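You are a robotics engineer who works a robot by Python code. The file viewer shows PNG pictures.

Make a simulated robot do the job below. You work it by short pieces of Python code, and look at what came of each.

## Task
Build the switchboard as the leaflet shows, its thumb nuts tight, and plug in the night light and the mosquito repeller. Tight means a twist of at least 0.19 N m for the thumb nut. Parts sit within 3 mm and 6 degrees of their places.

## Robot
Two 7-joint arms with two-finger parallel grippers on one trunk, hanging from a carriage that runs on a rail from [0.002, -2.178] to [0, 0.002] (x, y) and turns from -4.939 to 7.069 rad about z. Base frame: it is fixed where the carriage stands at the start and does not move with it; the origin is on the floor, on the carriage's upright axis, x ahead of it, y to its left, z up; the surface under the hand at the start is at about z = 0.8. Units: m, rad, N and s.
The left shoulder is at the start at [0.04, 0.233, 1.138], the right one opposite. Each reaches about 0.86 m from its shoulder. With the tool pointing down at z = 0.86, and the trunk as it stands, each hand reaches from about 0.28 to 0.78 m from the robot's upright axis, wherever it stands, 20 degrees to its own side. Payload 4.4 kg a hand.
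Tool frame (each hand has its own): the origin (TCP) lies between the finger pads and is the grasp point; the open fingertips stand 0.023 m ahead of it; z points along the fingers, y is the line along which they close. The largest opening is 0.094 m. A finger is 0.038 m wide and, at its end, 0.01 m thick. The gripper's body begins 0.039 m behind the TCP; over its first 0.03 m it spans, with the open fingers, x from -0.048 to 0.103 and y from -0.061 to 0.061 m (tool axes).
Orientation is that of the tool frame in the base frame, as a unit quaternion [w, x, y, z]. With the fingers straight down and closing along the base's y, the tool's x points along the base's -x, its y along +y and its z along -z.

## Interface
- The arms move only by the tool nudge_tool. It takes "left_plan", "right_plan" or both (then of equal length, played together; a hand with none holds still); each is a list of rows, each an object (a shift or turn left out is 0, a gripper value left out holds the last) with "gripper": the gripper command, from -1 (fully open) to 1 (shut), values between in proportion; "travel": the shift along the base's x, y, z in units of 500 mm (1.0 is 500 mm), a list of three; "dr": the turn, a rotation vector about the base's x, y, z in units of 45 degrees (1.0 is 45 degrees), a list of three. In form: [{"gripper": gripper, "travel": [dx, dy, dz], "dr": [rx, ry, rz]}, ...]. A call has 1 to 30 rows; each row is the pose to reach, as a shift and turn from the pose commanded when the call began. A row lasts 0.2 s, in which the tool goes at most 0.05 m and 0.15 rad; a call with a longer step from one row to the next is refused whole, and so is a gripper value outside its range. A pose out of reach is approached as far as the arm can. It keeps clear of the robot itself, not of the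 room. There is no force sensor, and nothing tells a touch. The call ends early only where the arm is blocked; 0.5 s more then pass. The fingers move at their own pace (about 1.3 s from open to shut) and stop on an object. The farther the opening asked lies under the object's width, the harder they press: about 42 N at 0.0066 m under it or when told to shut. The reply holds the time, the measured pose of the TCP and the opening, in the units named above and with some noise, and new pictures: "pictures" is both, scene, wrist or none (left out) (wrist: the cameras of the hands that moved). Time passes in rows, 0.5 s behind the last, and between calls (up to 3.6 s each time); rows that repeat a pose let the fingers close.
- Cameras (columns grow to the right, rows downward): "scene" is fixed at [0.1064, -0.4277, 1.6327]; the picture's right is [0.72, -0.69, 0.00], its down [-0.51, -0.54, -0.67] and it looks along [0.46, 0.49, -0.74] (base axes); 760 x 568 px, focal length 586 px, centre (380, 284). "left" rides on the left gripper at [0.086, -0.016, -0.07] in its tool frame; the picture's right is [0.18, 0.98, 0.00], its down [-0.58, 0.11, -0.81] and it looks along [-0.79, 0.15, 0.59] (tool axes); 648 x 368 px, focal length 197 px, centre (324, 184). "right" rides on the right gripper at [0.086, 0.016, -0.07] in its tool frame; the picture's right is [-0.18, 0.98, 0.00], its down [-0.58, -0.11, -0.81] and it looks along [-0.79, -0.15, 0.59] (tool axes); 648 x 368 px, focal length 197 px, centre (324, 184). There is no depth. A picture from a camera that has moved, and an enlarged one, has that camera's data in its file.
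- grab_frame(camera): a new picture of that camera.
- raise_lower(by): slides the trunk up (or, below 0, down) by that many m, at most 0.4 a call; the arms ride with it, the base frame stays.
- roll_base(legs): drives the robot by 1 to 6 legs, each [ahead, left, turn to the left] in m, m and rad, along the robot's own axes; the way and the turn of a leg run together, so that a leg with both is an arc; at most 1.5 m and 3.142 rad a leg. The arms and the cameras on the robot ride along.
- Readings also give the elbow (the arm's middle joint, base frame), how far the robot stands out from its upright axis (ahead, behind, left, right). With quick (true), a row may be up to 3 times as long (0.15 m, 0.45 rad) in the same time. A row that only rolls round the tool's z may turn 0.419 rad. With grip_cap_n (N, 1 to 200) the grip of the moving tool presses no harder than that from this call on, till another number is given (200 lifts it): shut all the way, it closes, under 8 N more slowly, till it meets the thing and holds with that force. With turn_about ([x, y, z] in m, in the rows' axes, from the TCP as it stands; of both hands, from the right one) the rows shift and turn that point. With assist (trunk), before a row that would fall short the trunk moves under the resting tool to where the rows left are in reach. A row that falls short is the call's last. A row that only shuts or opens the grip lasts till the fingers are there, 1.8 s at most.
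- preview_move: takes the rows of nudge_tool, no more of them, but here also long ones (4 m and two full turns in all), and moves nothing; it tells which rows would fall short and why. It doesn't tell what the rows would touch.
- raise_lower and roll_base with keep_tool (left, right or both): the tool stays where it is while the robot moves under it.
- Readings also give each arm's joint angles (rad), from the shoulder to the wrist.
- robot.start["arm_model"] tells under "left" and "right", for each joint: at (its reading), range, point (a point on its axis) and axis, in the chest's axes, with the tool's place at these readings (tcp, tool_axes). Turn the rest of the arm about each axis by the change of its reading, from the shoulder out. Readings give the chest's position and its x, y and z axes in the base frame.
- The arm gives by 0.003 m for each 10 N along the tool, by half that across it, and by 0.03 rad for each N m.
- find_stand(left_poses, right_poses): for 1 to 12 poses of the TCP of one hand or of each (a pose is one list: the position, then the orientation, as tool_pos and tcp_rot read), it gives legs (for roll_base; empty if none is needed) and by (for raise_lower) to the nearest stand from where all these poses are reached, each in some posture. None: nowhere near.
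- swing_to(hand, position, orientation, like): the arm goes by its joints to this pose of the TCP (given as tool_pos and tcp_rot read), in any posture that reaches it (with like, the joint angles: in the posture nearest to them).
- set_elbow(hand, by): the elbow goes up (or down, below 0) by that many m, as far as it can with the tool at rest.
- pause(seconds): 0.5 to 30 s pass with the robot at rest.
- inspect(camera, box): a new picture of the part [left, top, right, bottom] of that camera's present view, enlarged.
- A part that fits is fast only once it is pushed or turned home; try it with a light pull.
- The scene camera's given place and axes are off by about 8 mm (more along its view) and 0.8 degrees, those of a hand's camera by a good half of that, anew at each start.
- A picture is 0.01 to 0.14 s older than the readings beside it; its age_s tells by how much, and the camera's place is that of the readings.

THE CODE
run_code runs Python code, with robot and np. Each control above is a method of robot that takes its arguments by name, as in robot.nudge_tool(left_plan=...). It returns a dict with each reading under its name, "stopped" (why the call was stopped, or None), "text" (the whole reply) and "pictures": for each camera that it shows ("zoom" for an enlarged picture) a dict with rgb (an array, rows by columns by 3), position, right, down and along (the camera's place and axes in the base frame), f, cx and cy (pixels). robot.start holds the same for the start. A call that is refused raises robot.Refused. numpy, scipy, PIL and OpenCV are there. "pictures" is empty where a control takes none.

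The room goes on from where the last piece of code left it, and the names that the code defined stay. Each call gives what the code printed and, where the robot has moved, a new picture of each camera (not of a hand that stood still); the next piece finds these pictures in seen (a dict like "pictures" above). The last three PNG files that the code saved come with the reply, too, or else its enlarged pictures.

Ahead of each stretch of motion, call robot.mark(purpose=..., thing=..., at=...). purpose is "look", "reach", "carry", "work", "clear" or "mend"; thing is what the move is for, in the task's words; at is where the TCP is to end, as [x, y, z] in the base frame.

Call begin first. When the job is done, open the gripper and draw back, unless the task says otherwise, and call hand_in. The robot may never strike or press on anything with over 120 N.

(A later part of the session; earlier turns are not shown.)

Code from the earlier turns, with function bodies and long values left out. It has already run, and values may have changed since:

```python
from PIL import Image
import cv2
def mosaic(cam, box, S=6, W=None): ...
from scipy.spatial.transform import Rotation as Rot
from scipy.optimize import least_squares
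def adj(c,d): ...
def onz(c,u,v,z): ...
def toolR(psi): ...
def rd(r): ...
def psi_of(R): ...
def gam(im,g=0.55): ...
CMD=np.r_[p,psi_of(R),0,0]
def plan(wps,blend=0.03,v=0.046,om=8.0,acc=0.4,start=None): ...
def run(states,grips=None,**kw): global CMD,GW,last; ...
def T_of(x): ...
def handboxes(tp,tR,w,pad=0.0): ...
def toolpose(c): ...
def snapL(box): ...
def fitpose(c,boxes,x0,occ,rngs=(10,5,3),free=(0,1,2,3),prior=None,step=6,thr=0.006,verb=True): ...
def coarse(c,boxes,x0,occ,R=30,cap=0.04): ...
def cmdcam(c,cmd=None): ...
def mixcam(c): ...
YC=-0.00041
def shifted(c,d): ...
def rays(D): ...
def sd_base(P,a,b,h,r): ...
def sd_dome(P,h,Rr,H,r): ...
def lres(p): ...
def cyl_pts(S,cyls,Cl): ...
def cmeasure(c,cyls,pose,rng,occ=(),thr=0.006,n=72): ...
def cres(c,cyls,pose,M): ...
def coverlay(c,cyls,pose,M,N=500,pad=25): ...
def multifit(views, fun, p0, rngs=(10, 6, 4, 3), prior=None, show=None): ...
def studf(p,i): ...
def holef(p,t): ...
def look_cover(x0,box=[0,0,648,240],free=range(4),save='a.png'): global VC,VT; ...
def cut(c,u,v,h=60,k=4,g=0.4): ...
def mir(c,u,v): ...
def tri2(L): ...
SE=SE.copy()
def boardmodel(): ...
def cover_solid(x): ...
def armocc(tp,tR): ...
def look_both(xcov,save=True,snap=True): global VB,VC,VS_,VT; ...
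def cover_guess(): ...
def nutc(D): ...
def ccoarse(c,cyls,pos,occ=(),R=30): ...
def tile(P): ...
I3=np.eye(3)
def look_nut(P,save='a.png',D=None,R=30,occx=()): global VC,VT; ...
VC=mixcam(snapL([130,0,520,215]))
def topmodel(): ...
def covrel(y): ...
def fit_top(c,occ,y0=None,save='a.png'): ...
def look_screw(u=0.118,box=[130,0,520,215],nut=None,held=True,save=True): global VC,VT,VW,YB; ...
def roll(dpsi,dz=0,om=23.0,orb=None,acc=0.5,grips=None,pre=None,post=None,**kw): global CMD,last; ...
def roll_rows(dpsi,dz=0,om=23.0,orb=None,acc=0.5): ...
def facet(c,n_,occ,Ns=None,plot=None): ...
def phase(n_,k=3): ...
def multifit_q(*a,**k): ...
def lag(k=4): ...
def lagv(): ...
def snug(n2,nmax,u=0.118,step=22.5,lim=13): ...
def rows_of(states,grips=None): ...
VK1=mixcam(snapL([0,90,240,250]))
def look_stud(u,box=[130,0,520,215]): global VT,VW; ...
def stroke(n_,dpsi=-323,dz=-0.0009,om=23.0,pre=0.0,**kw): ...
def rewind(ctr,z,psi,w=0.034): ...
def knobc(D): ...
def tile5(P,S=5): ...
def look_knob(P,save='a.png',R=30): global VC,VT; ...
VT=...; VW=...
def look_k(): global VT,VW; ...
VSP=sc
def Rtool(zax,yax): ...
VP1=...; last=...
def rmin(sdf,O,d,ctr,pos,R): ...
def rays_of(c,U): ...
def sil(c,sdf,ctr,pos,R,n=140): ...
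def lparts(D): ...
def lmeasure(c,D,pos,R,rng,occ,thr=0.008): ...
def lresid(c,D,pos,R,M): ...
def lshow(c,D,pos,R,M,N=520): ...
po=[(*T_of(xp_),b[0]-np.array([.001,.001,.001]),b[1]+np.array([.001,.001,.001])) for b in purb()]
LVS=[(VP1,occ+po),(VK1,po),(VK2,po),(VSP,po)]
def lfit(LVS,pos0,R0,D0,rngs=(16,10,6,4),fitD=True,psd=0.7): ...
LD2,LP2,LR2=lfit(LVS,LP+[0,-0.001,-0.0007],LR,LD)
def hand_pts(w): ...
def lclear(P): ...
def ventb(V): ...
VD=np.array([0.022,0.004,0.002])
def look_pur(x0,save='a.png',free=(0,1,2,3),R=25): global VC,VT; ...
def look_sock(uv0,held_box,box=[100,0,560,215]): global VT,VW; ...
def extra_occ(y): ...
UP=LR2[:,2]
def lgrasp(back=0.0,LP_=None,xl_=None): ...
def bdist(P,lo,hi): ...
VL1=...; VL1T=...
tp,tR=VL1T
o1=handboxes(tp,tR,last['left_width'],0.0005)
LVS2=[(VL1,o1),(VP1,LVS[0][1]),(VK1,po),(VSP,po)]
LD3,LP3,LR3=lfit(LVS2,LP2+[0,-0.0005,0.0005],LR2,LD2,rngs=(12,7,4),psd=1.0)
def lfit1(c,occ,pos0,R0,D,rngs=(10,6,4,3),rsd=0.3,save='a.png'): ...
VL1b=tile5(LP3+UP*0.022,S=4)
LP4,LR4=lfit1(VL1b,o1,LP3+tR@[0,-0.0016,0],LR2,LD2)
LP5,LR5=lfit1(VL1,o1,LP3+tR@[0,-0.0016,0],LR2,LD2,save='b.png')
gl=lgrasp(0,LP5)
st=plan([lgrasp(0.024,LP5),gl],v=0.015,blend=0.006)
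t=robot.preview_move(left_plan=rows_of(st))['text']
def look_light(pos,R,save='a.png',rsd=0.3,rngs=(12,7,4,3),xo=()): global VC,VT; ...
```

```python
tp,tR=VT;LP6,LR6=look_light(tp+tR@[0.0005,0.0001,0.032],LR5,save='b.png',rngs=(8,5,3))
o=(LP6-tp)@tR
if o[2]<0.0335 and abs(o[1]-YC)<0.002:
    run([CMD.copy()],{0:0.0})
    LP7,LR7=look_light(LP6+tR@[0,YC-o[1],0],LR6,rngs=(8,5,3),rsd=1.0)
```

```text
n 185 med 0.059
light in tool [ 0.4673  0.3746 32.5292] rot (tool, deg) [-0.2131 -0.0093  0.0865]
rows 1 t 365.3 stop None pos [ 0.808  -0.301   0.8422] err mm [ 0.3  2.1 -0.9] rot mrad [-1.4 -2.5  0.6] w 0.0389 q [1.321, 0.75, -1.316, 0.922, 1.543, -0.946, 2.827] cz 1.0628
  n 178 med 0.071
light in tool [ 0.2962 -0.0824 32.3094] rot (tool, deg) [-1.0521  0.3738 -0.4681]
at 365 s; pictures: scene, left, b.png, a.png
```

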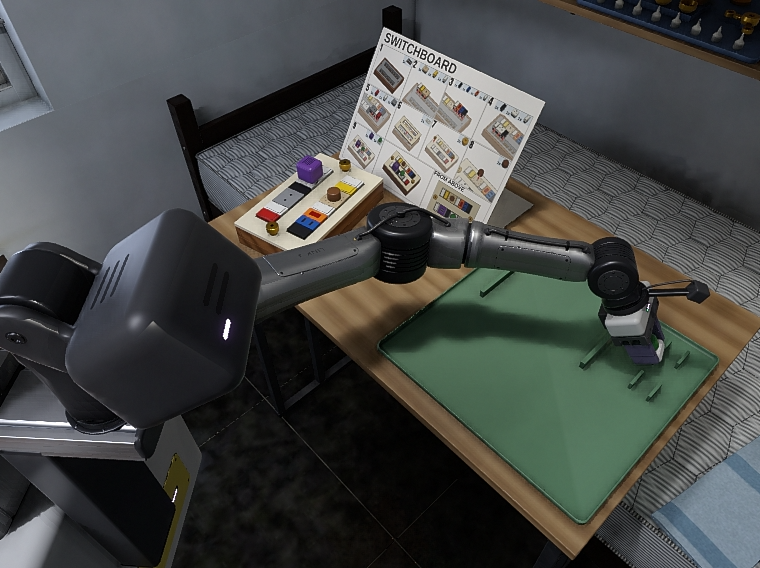

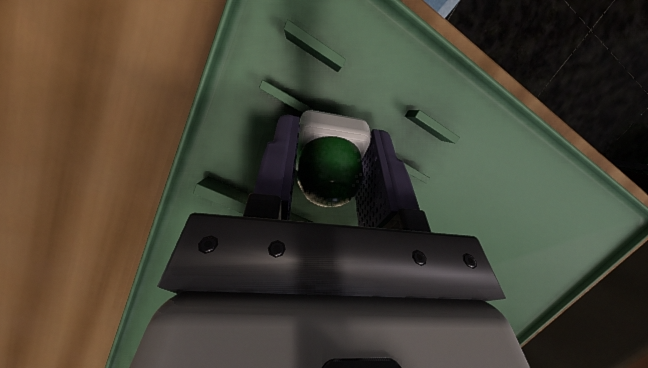

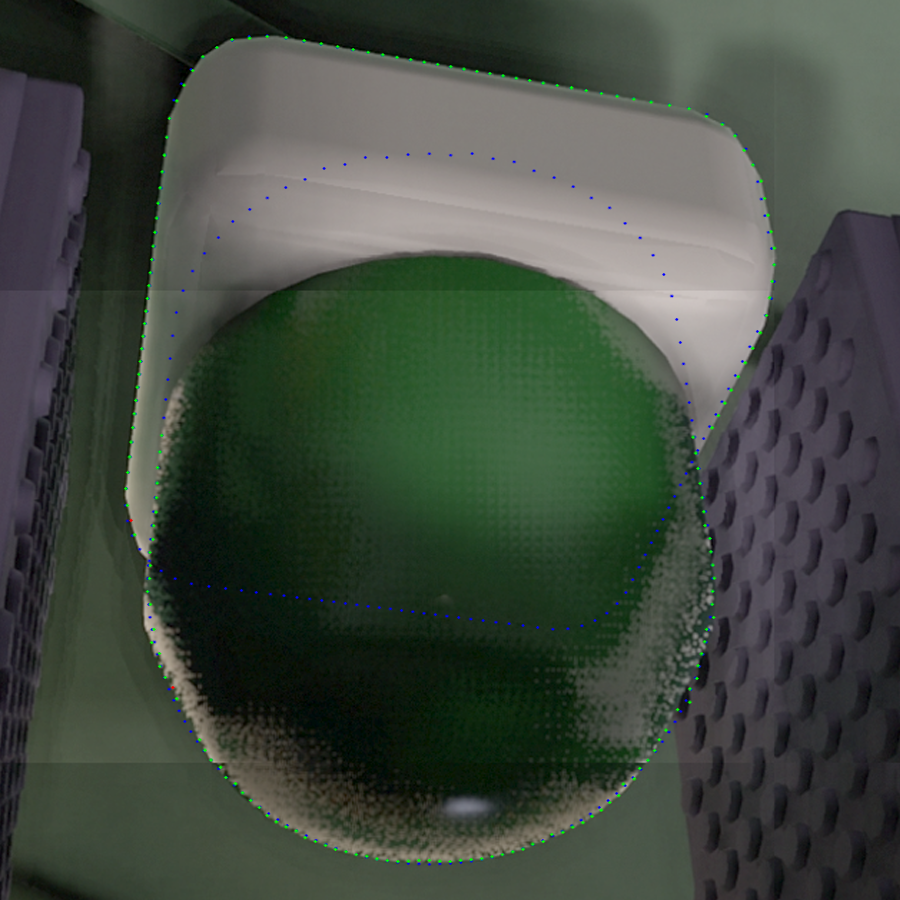

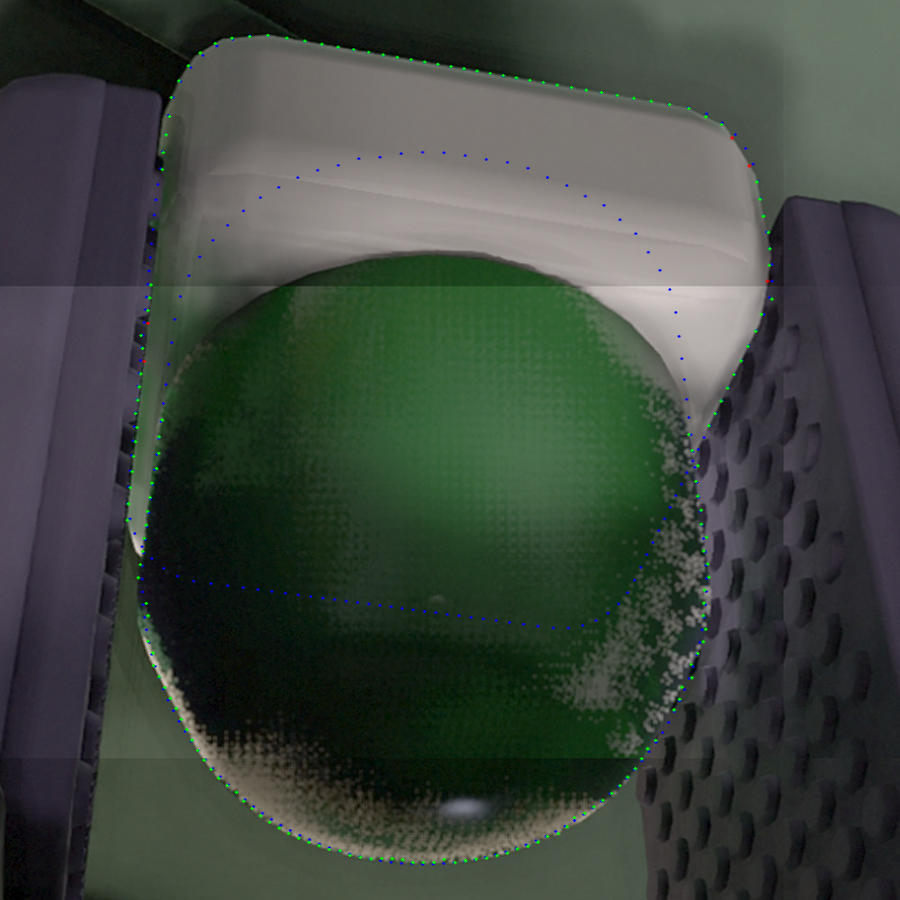

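```python
LH=np.array([0.0003,-0.00042,0.0323]);YB=np.array([0.6278,0.3497,0.8477,193.4,0,0]);pb,Rb=T_of(YB);GS=pb+Rb@[0.0248,-0.0397,0.014];ps=283.4;tg=GS-toolR(ps)@np.r_[LH[:2],0]
w1=CMD.copy();w1[:3]+=UP*0.05;w2=np.r_[0.775,-0.20,0.95,CMD[3],CMD[4]*0.8,CMD[5]*0.8]
st=plan([w1,w2,[tg[0],tg[1],0.95,ps,0,0],[tg[0],tg[1],0.9235,ps,0,0]],blend=[0.025,0.05,0.03],om=8)
print(np.round(st,3));t=robot.preview_move(left_plan=rows_of(st))['text'];print(t)
LBX=([-0.021,-0.021,-0.017],[0.021,0.021,0.033]);RLH=np.diag([1.,-1,-1])
if t.startswith('every'):
    robot.mark(purpose='carry',thing='night light',at=[float(tg[0]),float(tg[1]),0.894])
    run(st);CMD[4:]=0
    tp,tR=toolpose(cmdcam(VC));LP8,LR8=look_light(tp+tR@LH,tR@RLH,save='b.png',rngs=(8,5,3),rsd=1.0)
    y_,s_=look_sock((0.0248,-0.0397),LBX)
    ch=tile(s_);Image.fromarray(cv2.resize(gam(ch['rgb']),None,fx=2,fy=2,interpolation=cv2.INTER_CUBIC)).save('c.png')
```

```text
[[  0.806  -0.299   0.85  290.021 -32.012 -12.026]
 [  0.801  -0.285   0.872 290.021 -31.953 -12.004]
 [  0.792  -0.257   0.901 290.021 -30.346 -11.4  ]
 [  0.782  -0.223   0.929 290.003 -27.594 -10.367]
 [  0.77   -0.184   0.946 289.788 -25.071  -9.419]
 [  0.757  -0.141   0.95  289.355 -23.034  -8.653]
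 [  0.744  -0.099   0.95  288.87  -21.158  -7.949]
 [  0.73   -0.056   0.95  288.385 -19.282  -7.244]
 [  0.717  -0.013   0.95  287.9   -17.406  -6.539]
 [  0.704   0.029   0.95  287.415 -15.53   -5.835]
 [  0.691   0.072   0.95  286.93  -13.655  -5.13 ]
 [  0.677   0.115   0.95  286.445 -11.779  -4.425]
 [  0.664   0.157   0.95  285.96   -9.903  -3.72 ]
 [  0.651   0.2     0.95  285.475  -8.027  -3.016]
 [  0.637   0.243   0.95  284.991  -6.152  -2.311]
 [  0.624   0.285   0.95  284.506  -4.276  -1.606]
 [  0.611   0.328   0.95  284.021  -2.4    -0.902]
 [  0.599   0.368   0.949 283.567  -0.646  -0.243]
 [  0.594   0.383   0.932 283.4     0.      0.   ]
 [  0.594   0.383   0.924 283.4     0.      0.   ]]
every row is in reach
rows 20 t 369.8 stop None pos [0.5921 0.3834 0.9237] err mm [-1.9  0.6  0.2] rot mrad [-3.5  5.3 -0.1] w 0.0389 q [1.497, 2.265, -1.499, 1.749, 1.625, -1.58, 2.1] cz 1.0639
  n 161 med 0.066
light in tool [ 0.3307 -0.3151 31.9066] rot (tool, deg) [-0.9357 -0.5239 -0.5992]
  scores [(507, [0.6288, 0.3505, 0.8474, 193.5566]), (444, [0.6289, 0.3501, 0.8477, 193.393]), (328, [0.6291, 0.3495, 0.8486, 193.5719])]
box [  0.6288   0.3505   0.8474 193.5566   0.0189  -0.0063] socket in tool [-0.26 -1.74 62.1 ] yaw rel 0.24
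at 370 s; pictures: scene, left, b.png, a.png, c.png
```

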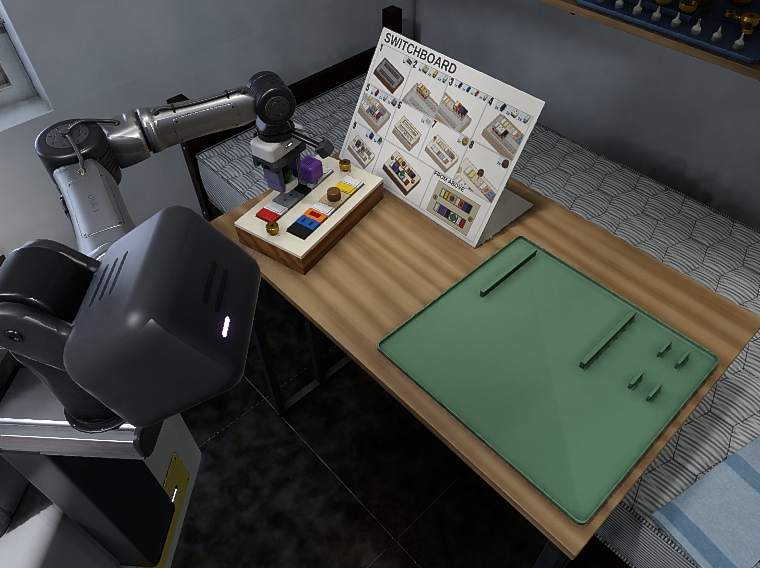

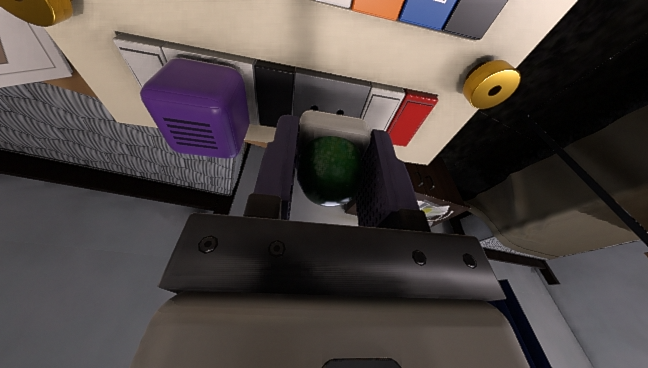

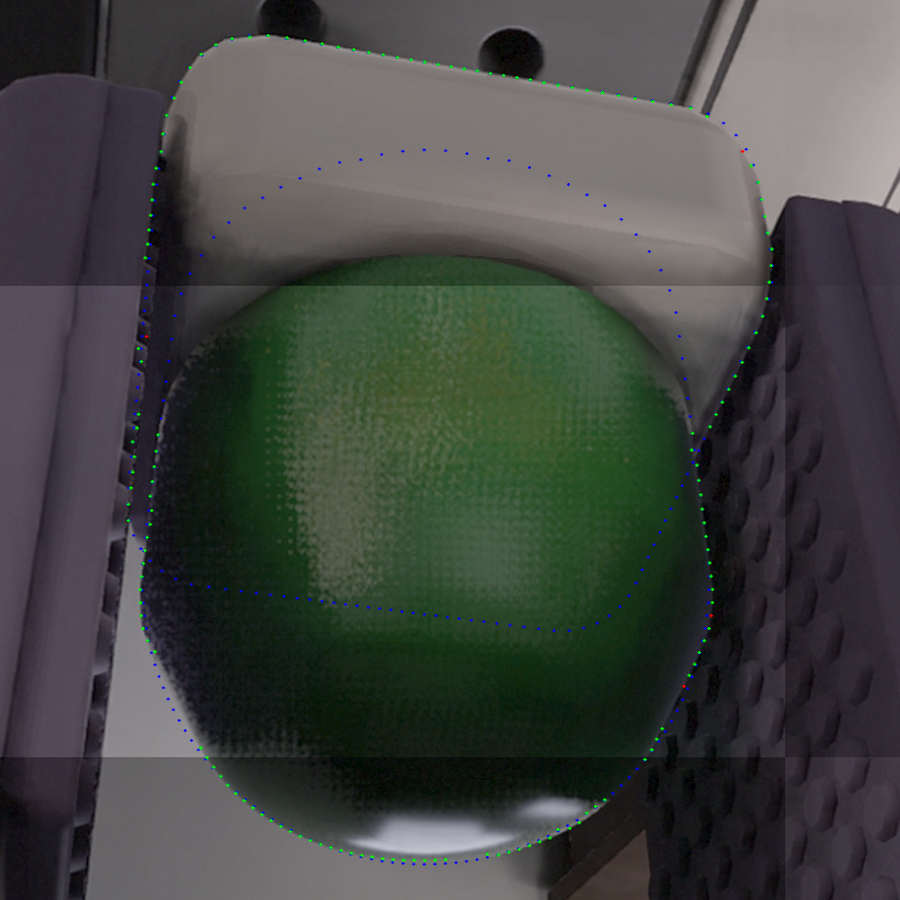

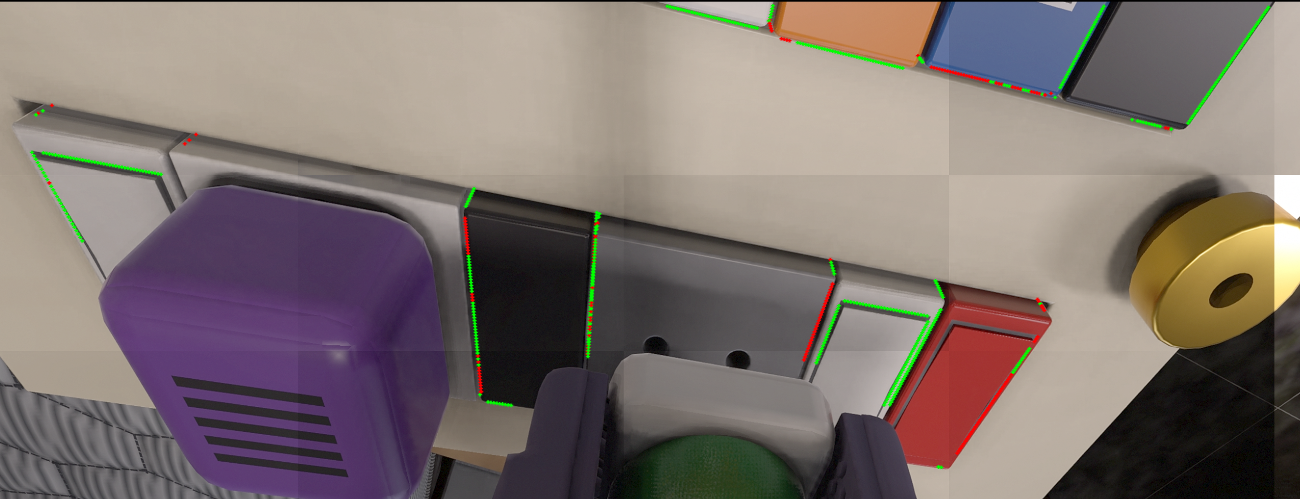

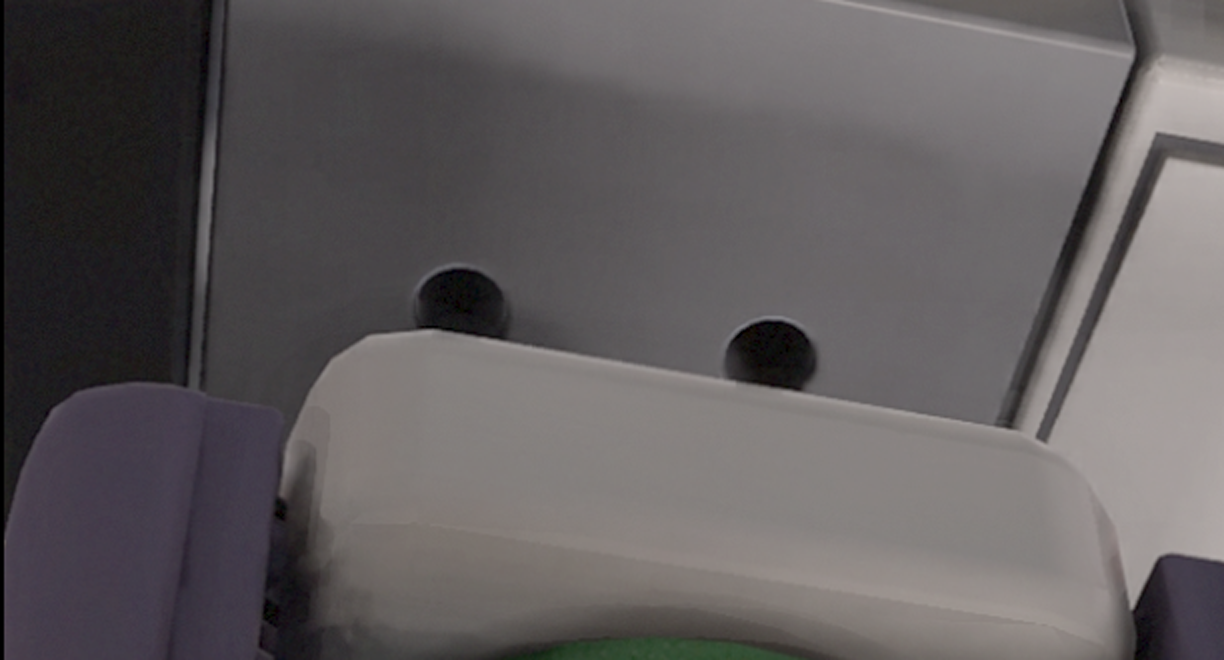

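```python
tp,tR=VT;zt_=y_[2]+0.014;lo_=[(tp,tR,[-0.02,-0.02,0.012],[0.0195,0.02,0.0305])]
a=onz(ch,461/2,310/2,zt_);b=onz(ch,770/2,360/2,zt_)
ph=multifit([(ch,lo_,0)],lambda p,t:([(p[4]*1e-3,0,0,0,'h',(p[0]*1e-3,p[1]*1e-3)),(p[4]*1e-3,0,0,0,'h',(p[2]*1e-3,p[3]*1e-3))],(np.r_[0,0,zt_],I3)),np.r_[a[:2]*1e3,b[:2]*1e3,2.7],rngs=(5,3,3),show='a.png')
H1,H2=np.r_[ph[:2]*1e-3,zt_],np.r_[ph[2:4]*1e-3,zt_];print('holes in tool',(H1-tp)@tR*1e3,(H2-tp)@tR*1e3,'spacing',np.linalg.norm(H1-H2)*1e3,'mid',((H1+H2)/2-tp)@tR*1e3)
print('tool tilt mrad',Rot.from_matrix(tR@toolR(psi_of(tR)).T).as_rotvec()@tR*1e3,'psi',psi_of(tR))
pb,Rb=T_of(y_);xv=np.r_[pb+Rb@[-0.0502,-0.0399,0.0565],y_[3],0,0];xv=coarse(VW,ventb(VD),xv,[],R=20);xv,M=fitpose(VW,ventb(VD),xv,[],rngs=(5,3,3),step=4,thr=0.002);print('repeller vent on box',(xv[:3]-pb)@Rb*1e3-[0,0,14],xv[3]-y_[3])
sc=mosaic('scene',[255,150,325,220]);Image.fromarray(cv2.resize(gam(sc['rgb'],0.5),None,fx=2.4,fy=2.4,interpolation=cv2.INTER_CUBIC)).save('c.png')
```

```text
n 86 med 0.25 p [604.47 385.93 585.82 381.42   2.87]
holes in tool [ -0.7603 -11.2291  62.0582] [-0.666   7.9554 62.1539] spacing 19.184953632787515 mid [-0.7132 -1.6368 62.1061]
tool tilt mrad [-4.9796  1.5552  0.0039] psi 283.31620515165
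  fit n=642 med 0.20 inl 1.00 sd [0.03 0.07 0.07 0.05]
repeller vent on box [-50.3538 -39.4612  43.5866] -0.05589898107430713
at 370 s; pictures: a.png, c.png
```

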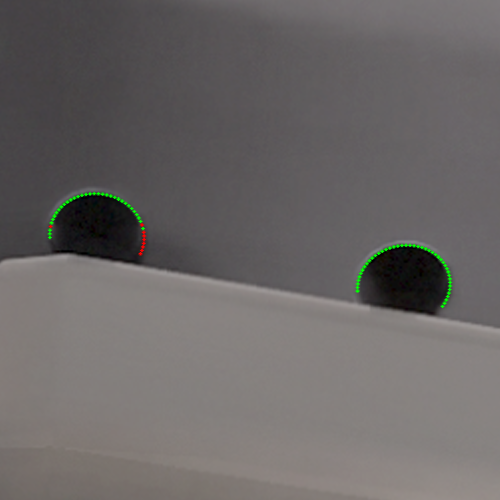

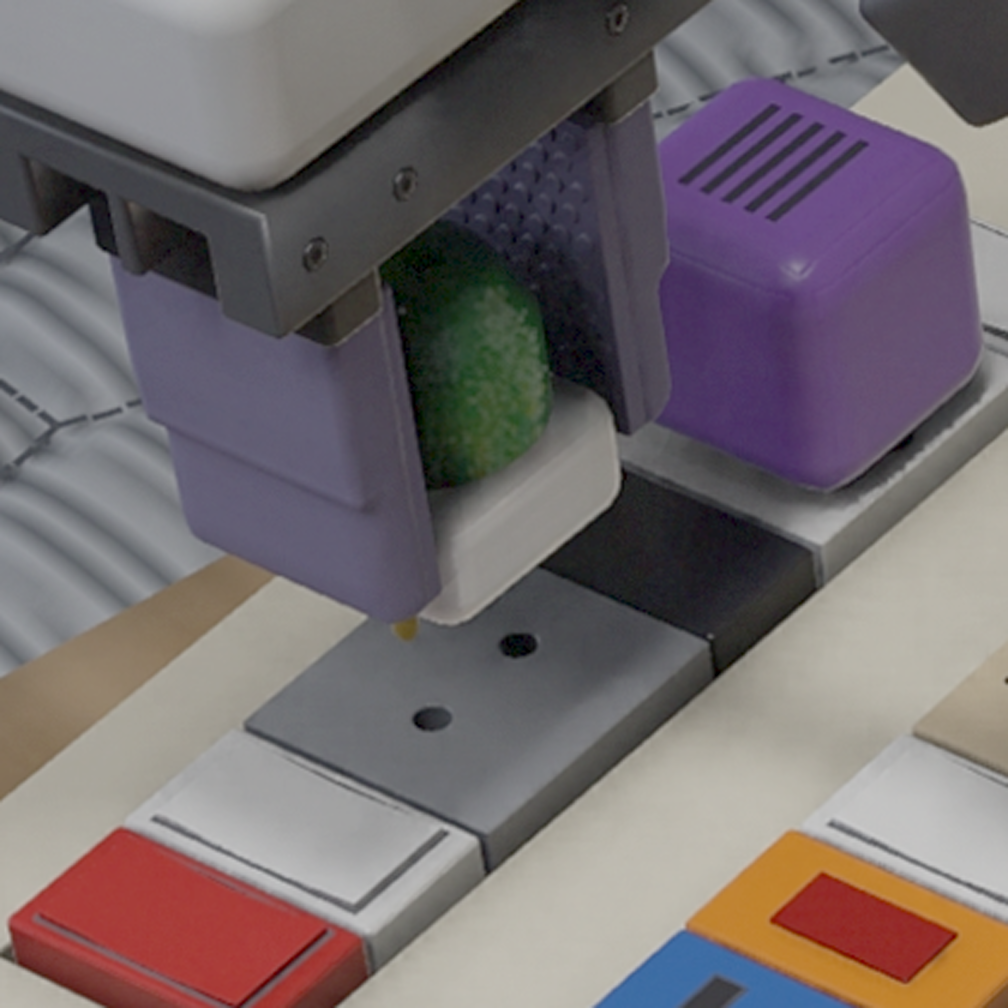

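```python
s2=adj(sc,SE);s2=shifted(s2,H2-onz(s2,432/2.4,718/2.4,zt_));print('far hole',(onz(s2,518/2.4,645/2.4,zt_)-tp)@tR*1e3)
C_=np.array([(onz(s2,406.5/2.4,634/2.4,tp[2]-z*1e-3)-tp)@tR*1e3 for z in(42,43,44,45,46)]);print(C_)
pinx=np.interp(9.05,C_[::-1,1],C_[::-1,0]) if C_[0,1]>C_[-1,1] else np.interp(9.05,C_[:,1],C_[:,0]);print('pin x by scene',pinx)
if abs(pinx-0.3)<1.0:
    px=0.5*(pinx+0.3);d=tR@[(-0.6-px)*1e-3,(-1.68+0.42)*1e-3,0];z0=CMD[2];g=np.r_[CMD[:2]+d[:2],z0-0.0215,283.55];print(d*1e3)
    robot.mark(purpose='carry',thing='night light',at=[float(g[0]),float(g[1]),float(z0-0.030)])
    run(plan([[g[0],g[1],z0-0.011,g[3]],g],v=0.008,blend=0.003))
    y_,s_=look_sock((0.0248,-0.0397),LBX)
    sc=mosaic('scene',[255,150,325,220]);Image.fromarray(cv2.resize(gam(sc['rgb'],0.5),None,fx=2.4,fy=2.4,interpolation=cv2.INTER_CUBIC)).save('c.png')
```

```text
far hole [ -0.692  -11.0005  62.0595]
[[ 2.689  13.1623 42.0703]
 [ 1.7754 12.2934 43.0646]
 [ 0.8617 11.4244 44.0588]
 [-0.0519 10.5555 45.0531]
 [-0.9655  9.6865 46.0474]]
pin x by scene -0.9654951159516928
at 370 s; pictures: none, as the robot has not moved
```

```python
d=tR@[0.0001,-0.00155,0];z0=CMD[2];g=np.r_[CMD[:2]+d[:2],z0-0.0195,283.5];print(d*1e3)
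robot.mark(purpose='carry',thing='night light',at=[float(g[0]),float(g[1]),float(z0-0.029)])
run(plan([[g[0],g[1],z0-0.010,g[3]],g],v=0.008,blend=0.003))
y_,s_=look_sock((0.0248,-0.0397),LBX)
sc=mosaic('scene',[255,150,325,220]);Image.fromarray(cv2.resize(gam(sc['rgb'],0.5),None,fx=2.4,fy=2.4,interpolation=cv2.INTER_CUBIC)).save('c.png')
```

```text
[ 1.5313  0.2597 -0.0076]
rows 5 t 371.1 stop None pos [0.5946 0.3826 0.9036] err mm [-0.9 -0.4 -0.4] rot mrad [-3.5  5.3 -1.8] w 0.0389 q [1.504, 2.258, -1.553, 1.742, 1.611, -1.532, 2.098] cz 1.0639
  scores [(609, [0.6281, 0.3503, 0.8467, 193.5705]), (512, [0.628, 0.3507, 0.8467, 193.6084]), (410, [0.6284, 0.3499, 0.8477, 193.6094])]
box [  0.6281   0.3503   0.8467 193.5705  -0.0228   0.0551] socket in tool [-0.29  0.54 43.26] yaw rel 0.20
at 371 s; pictures: scene, left, a.png, c.png
```

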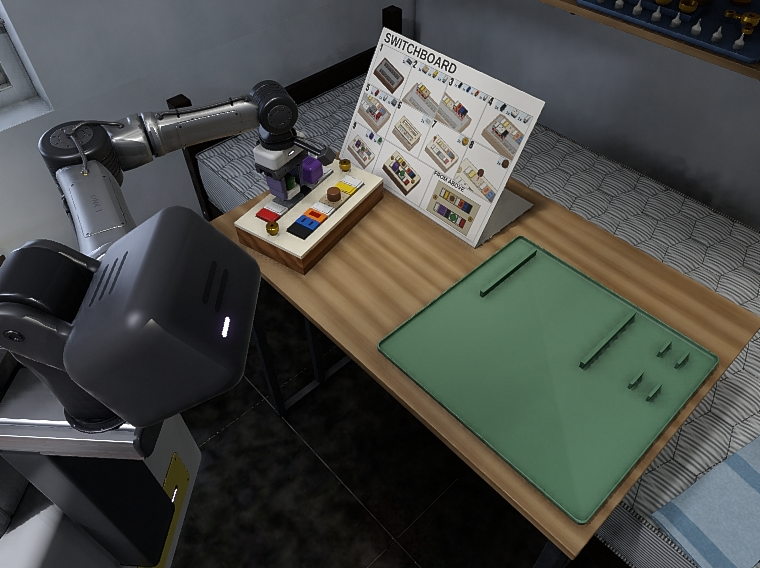

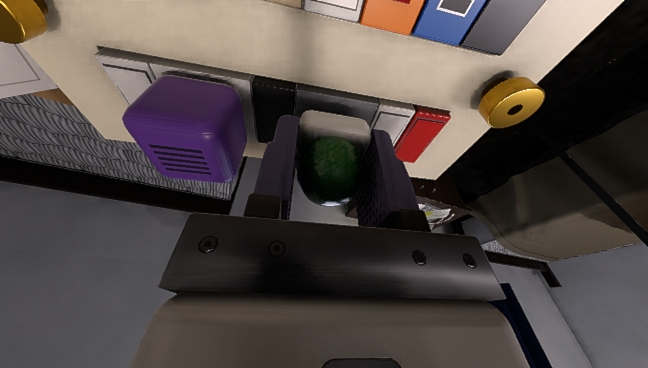

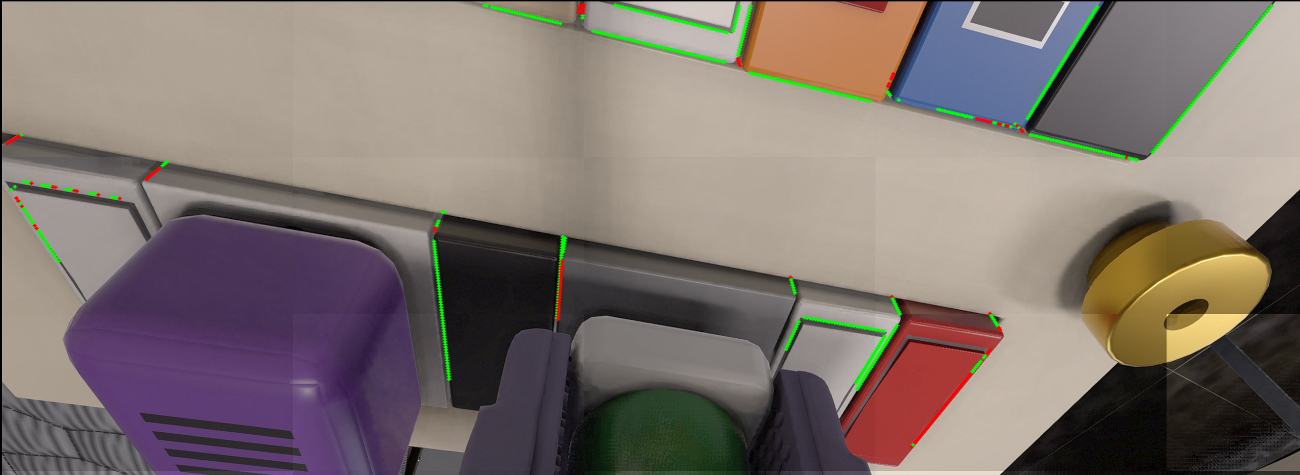

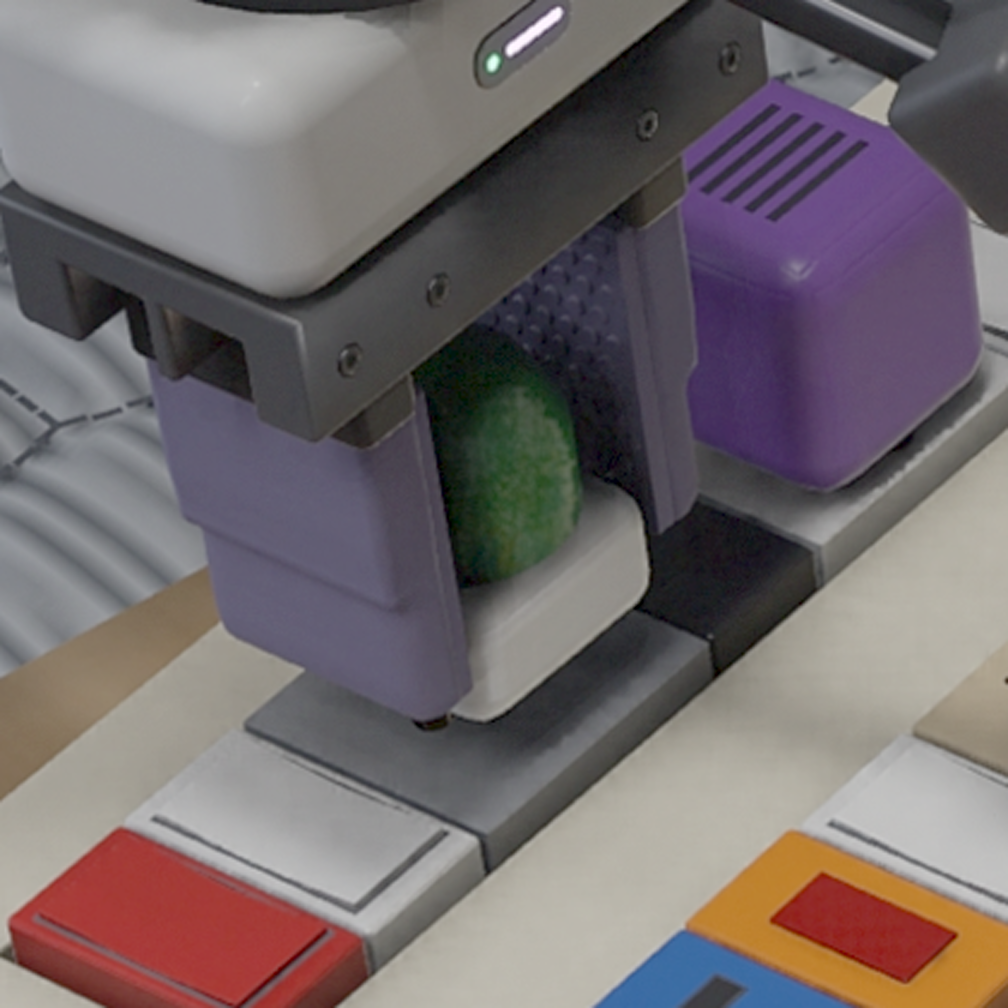

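```python
robot.mark(purpose='work',thing='night light',at=[float(CMD[0]),float(CMD[1]),float(CMD[2]-0.010)])
run(plan([[CMD[0],CMD[1],CMD[2]-0.0145,CMD[3]]],v=0.005))
tp,tR=toolpose(cmdcam(VC));LP9,LR9=look_light(tp+tR@LH,tR@RLH,save='b.png',rngs=(8,5,3),rsd=1.0)
y_,s_=look_sock((0.0248,-0.0397),LBX)
scA=mosaic('scene',[255,150,325,220]);Image.fromarray(cv2.resize(gam(scA['rgb'],0.5),None,fx=2.4,fy=2.4,interpolation=cv2.INTER_CUBIC)).save('c.png')
```

```text
rows 6 t 372.5 stop None pos [0.594  0.3829 0.8948] err mm [-1.5 -0.1  5.3] rot mrad [-4.4  0.9 -4.6] w 0.0389 q [1.51, 2.26, -1.581, 1.747, 1.602, -1.506, 2.101] cz 1.0641
  n 167 med 0.069
light in tool [ 0.3467 -0.1762 31.9794] rot (tool, deg) [-1.0647 -0.3006 -0.819 ]
  scores [(695, [0.6284, 0.3501, 0.8424, 193.4342]), (435, [0.628, 0.3505, 0.8419, 193.3742]), (414, [0.6286, 0.3498, 0.8432, 193.3798])]
box [  0.6284   0.3501   0.8424 193.4342  -0.0704  -0.0602] socket in tool [-0.21  0.46 33.21] yaw rel 0.17
at 373 s; pictures: scene, left, b.png, a.png, c.png
```

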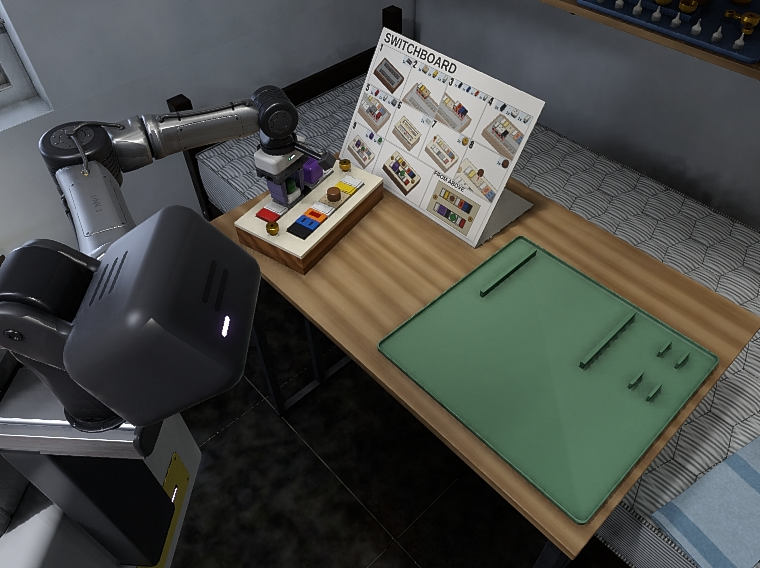

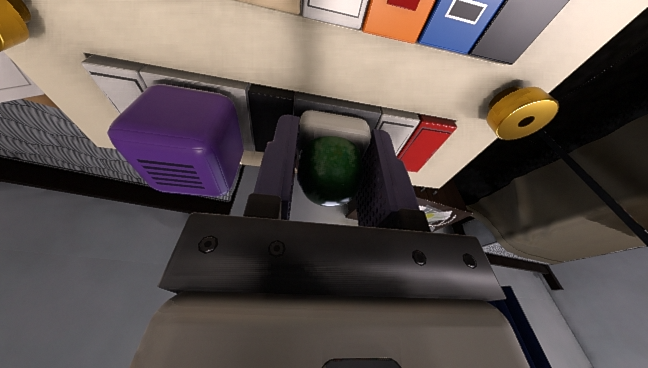

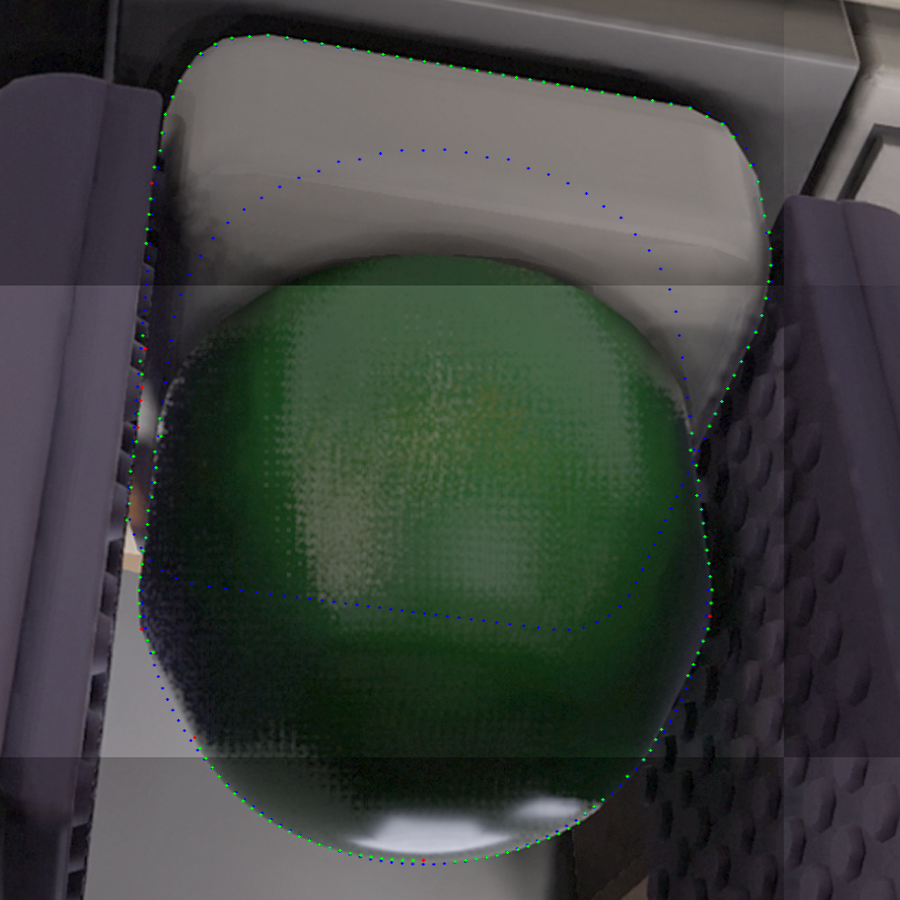

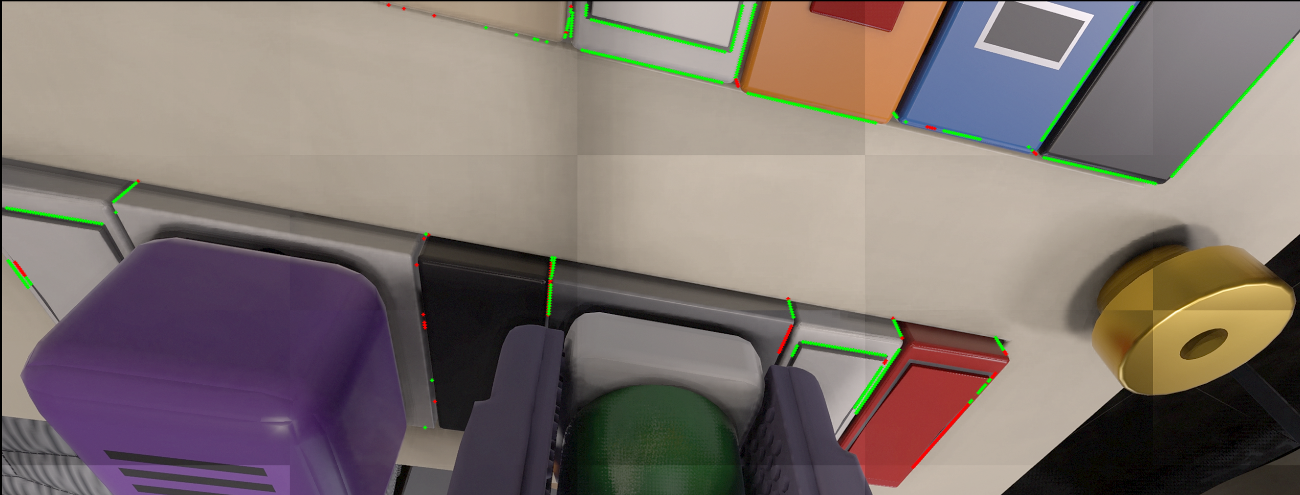

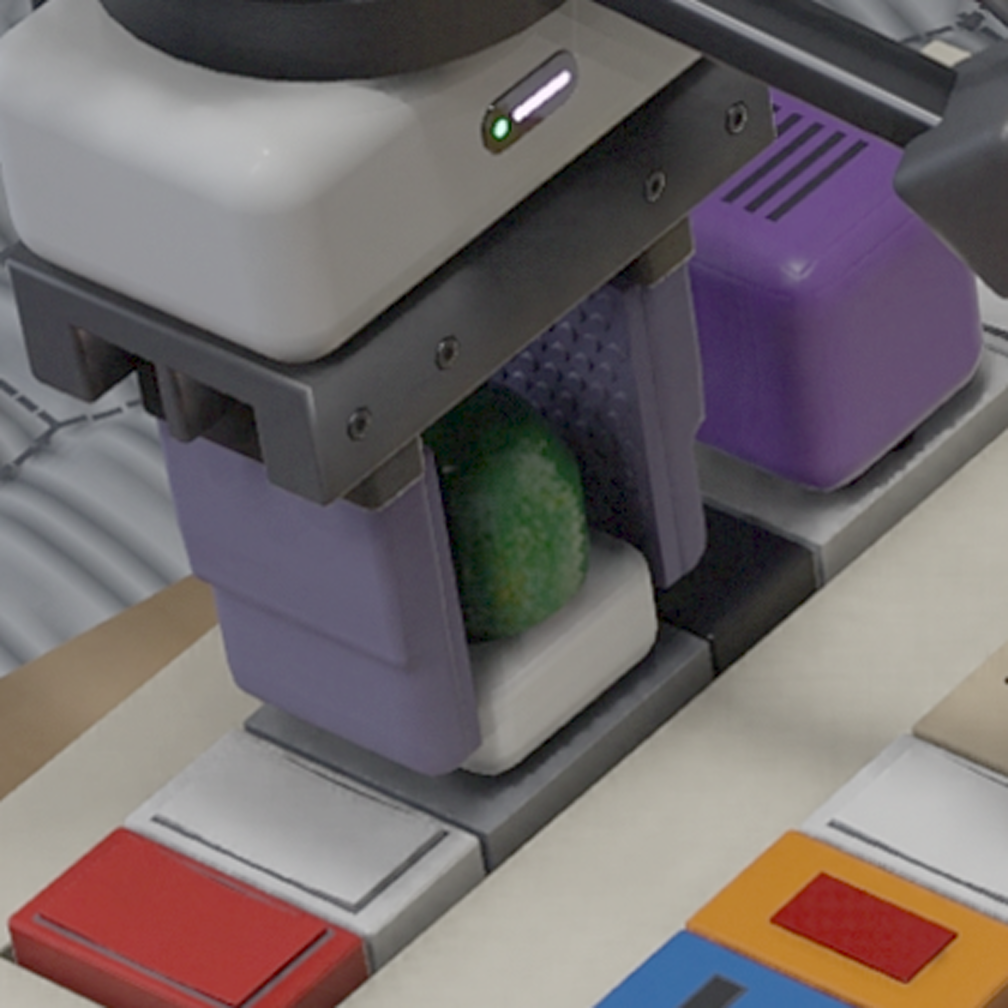

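```python
run(plan([[CMD[0],CMD[1],CMD[2]+0.0076,CMD[3]]],v=0.004))
YB_=YB.copy();dz=rd(last)[0][2]-CMD[2]
if abs(dz)<=0.0015: YB[2]+=0.0018
y_,s_=look_sock((0.0248,-0.0397),LBX);YB=YB_
scB=mosaic('scene',[255,150,325,220]);Image.fromarray(np.hstack([cv2.resize(gam(a['rgb'],0.6),None,fx=1.8,fy=1.8,interpolation=cv2.INTER_CUBIC) for a in(scA,scB)])).save('c.png')
for bx in((slice(170,310),slice(170,275)),(slice(300,400),slice(10,170))):
    A,B=[cv2.cvtColor(a['rgb'],cv2.COLOR_RGB2GRAY).astype(np.float32)[bx] for a in(scA,scB)];print('scene shift px',cv2.phaseCorrelate(A,B,cv2.createHanningWindow(A.shape[::-1],cv2.CV_32F)))
A,B=[cv2.cvtColor(a['rgb'],cv2.COLOR_RGB2GRAY).astype(np.float32)[170:310,170:275] for a in(scA,scA)];print('zero ref',cv2.phaseCorrelate(A,B,cv2.createHanningWindow(A.shape[::-1],cv2.CV_32F)))
```

```text
rows 5 t 373.7 stop None pos [0.5938 0.3828 0.895 ] err mm [-1.7 -0.2 -2.1] rot mrad [-1.2 -1.6 -4.6] w 0.0389 q [1.504, 2.26, -1.578, 1.747, 1.6, -1.503, 2.103] cz 1.0636
  scores [(712, [0.6285, 0.3503, 0.8499, 193.4443]), (468, [0.6282, 0.3507, 0.8494, 193.4156]), (446, [0.6287, 0.3498, 0.8507, 193.4631])]
box [  0.6285   0.3503   0.8499 193.4443  -0.0048  -0.0441] socket in tool [-0.23  0.41 33.26] yaw rel 0.16
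scene shift px ((-0.14253377424250147, -0.037898339750157106), 0.978900586136084)
scene shift px ((0.04394507693315575, -0.0016671565030677016), 0.9936967030763626)
zero ref ((1.4210854715202004e-14, 2.842170943040401e-14), 1.0000000013445045)
at 374 s; pictures: scene, a.png, c.png
```

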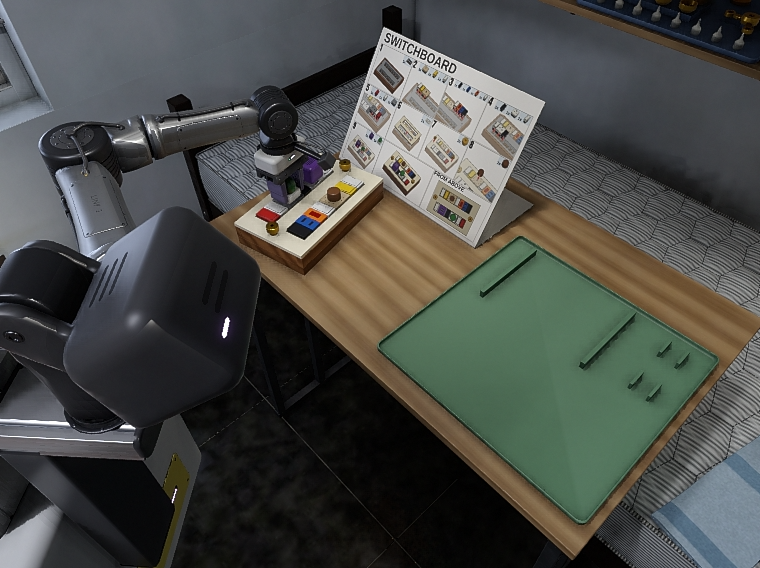

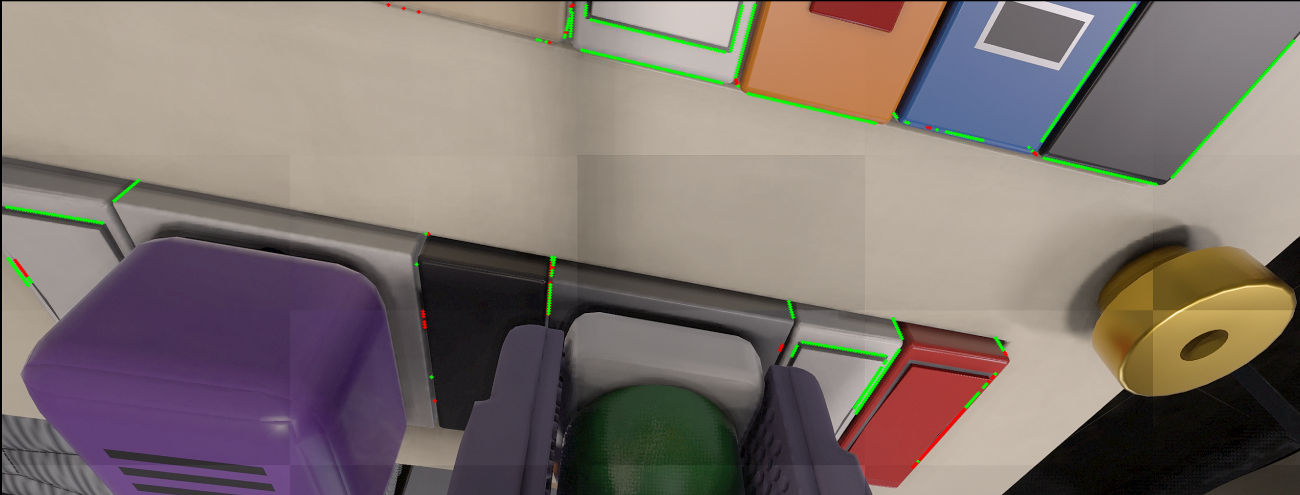

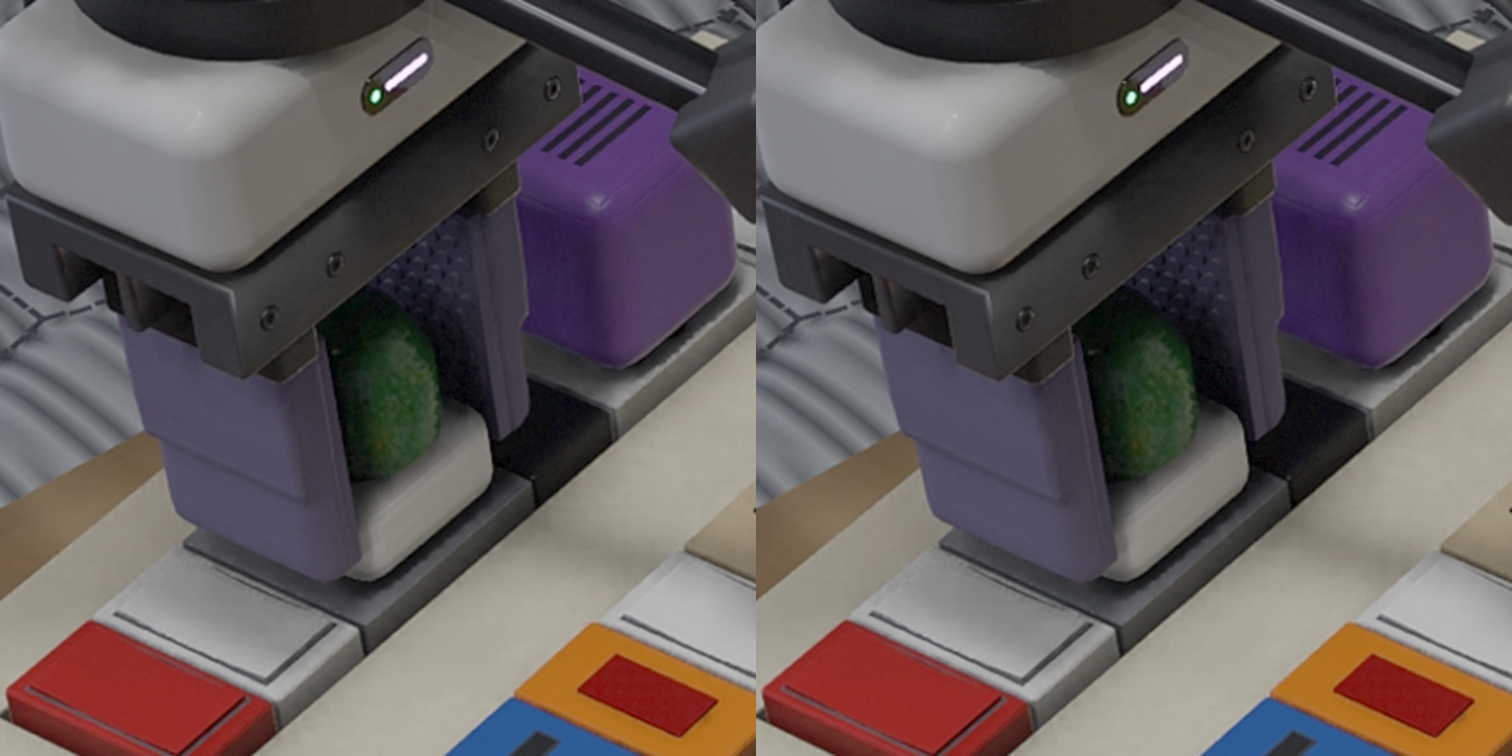

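```python
st=plan([[CMD[0],CMD[1],0.985,CMD[3]],[CMD[0]-0.025,CMD[1]-0.005,1.04,CMD[3]]],blend=0.03,v=0.035)
t=robot.preview_move(left_plan=rows_of(st))['text'];print(t,np.round(np.array(st)[:,:3],3))
if t.startswith('every'):
    robot.mark(purpose='clear',thing='night light',at=[float(a) for a in st[-1][:3]])
    run([CMD.copy()],{0:0.050})
    k=[i for i,s in enumerate(st) if s[2]>0.97][0]
    run(st,{k:0.094})
    sc=mosaic('scene',[228,140,392,278]);Image.fromarray(cv2.resize(gam(sc['rgb'],0.65),None,fx=1.45,fy=1.45,interpolation=cv2.INTER_CUBIC)).save('a.png')
    lf=mosaic('scene',[340,25,550,250]);Image.fromarray(gam(lf['rgb'],0.7)).save('b.png')
    VF=mixcam(snapL([120,0,520,140]));Image.fromarray(cv2.resize(gam(VF['rgb'],0.6),None,fx=0.65,fy=0.65,interpolation=cv2.INTER_AREA)).save('c.png')
```

```text
every row is in reach [[0.596 0.383 0.904]
 [0.596 0.383 0.923]
 [0.596 0.383 0.954]
 [0.592 0.382 0.987]
 [0.581 0.38  1.017]
 [0.573 0.379 1.034]
 [0.571 0.378 1.04 ]]
rows 1 t 374.5 stop None pos [0.5955 0.383  0.897 ] err mm [-0.  -0.  -0.1] rot mrad [ 1.9 -4.  -3.1] w 0.0498 q [1.503, 2.262, -1.574, 1.751, 1.602, -1.506, 2.105] cz 1.0639
rows 7 t 376.4 stop None pos [0.5708 0.3776 1.0397] err mm [ 0.3 -0.4 -0.3] rot mrad [-1.9  4.  -4.6] w 0.094 q [1.325, 2.313, -1.145, 1.752, 1.785, -1.778, 2.112] cz 1.0591
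at 376 s; pictures: scene, left, a.png, b.png, c.png
```

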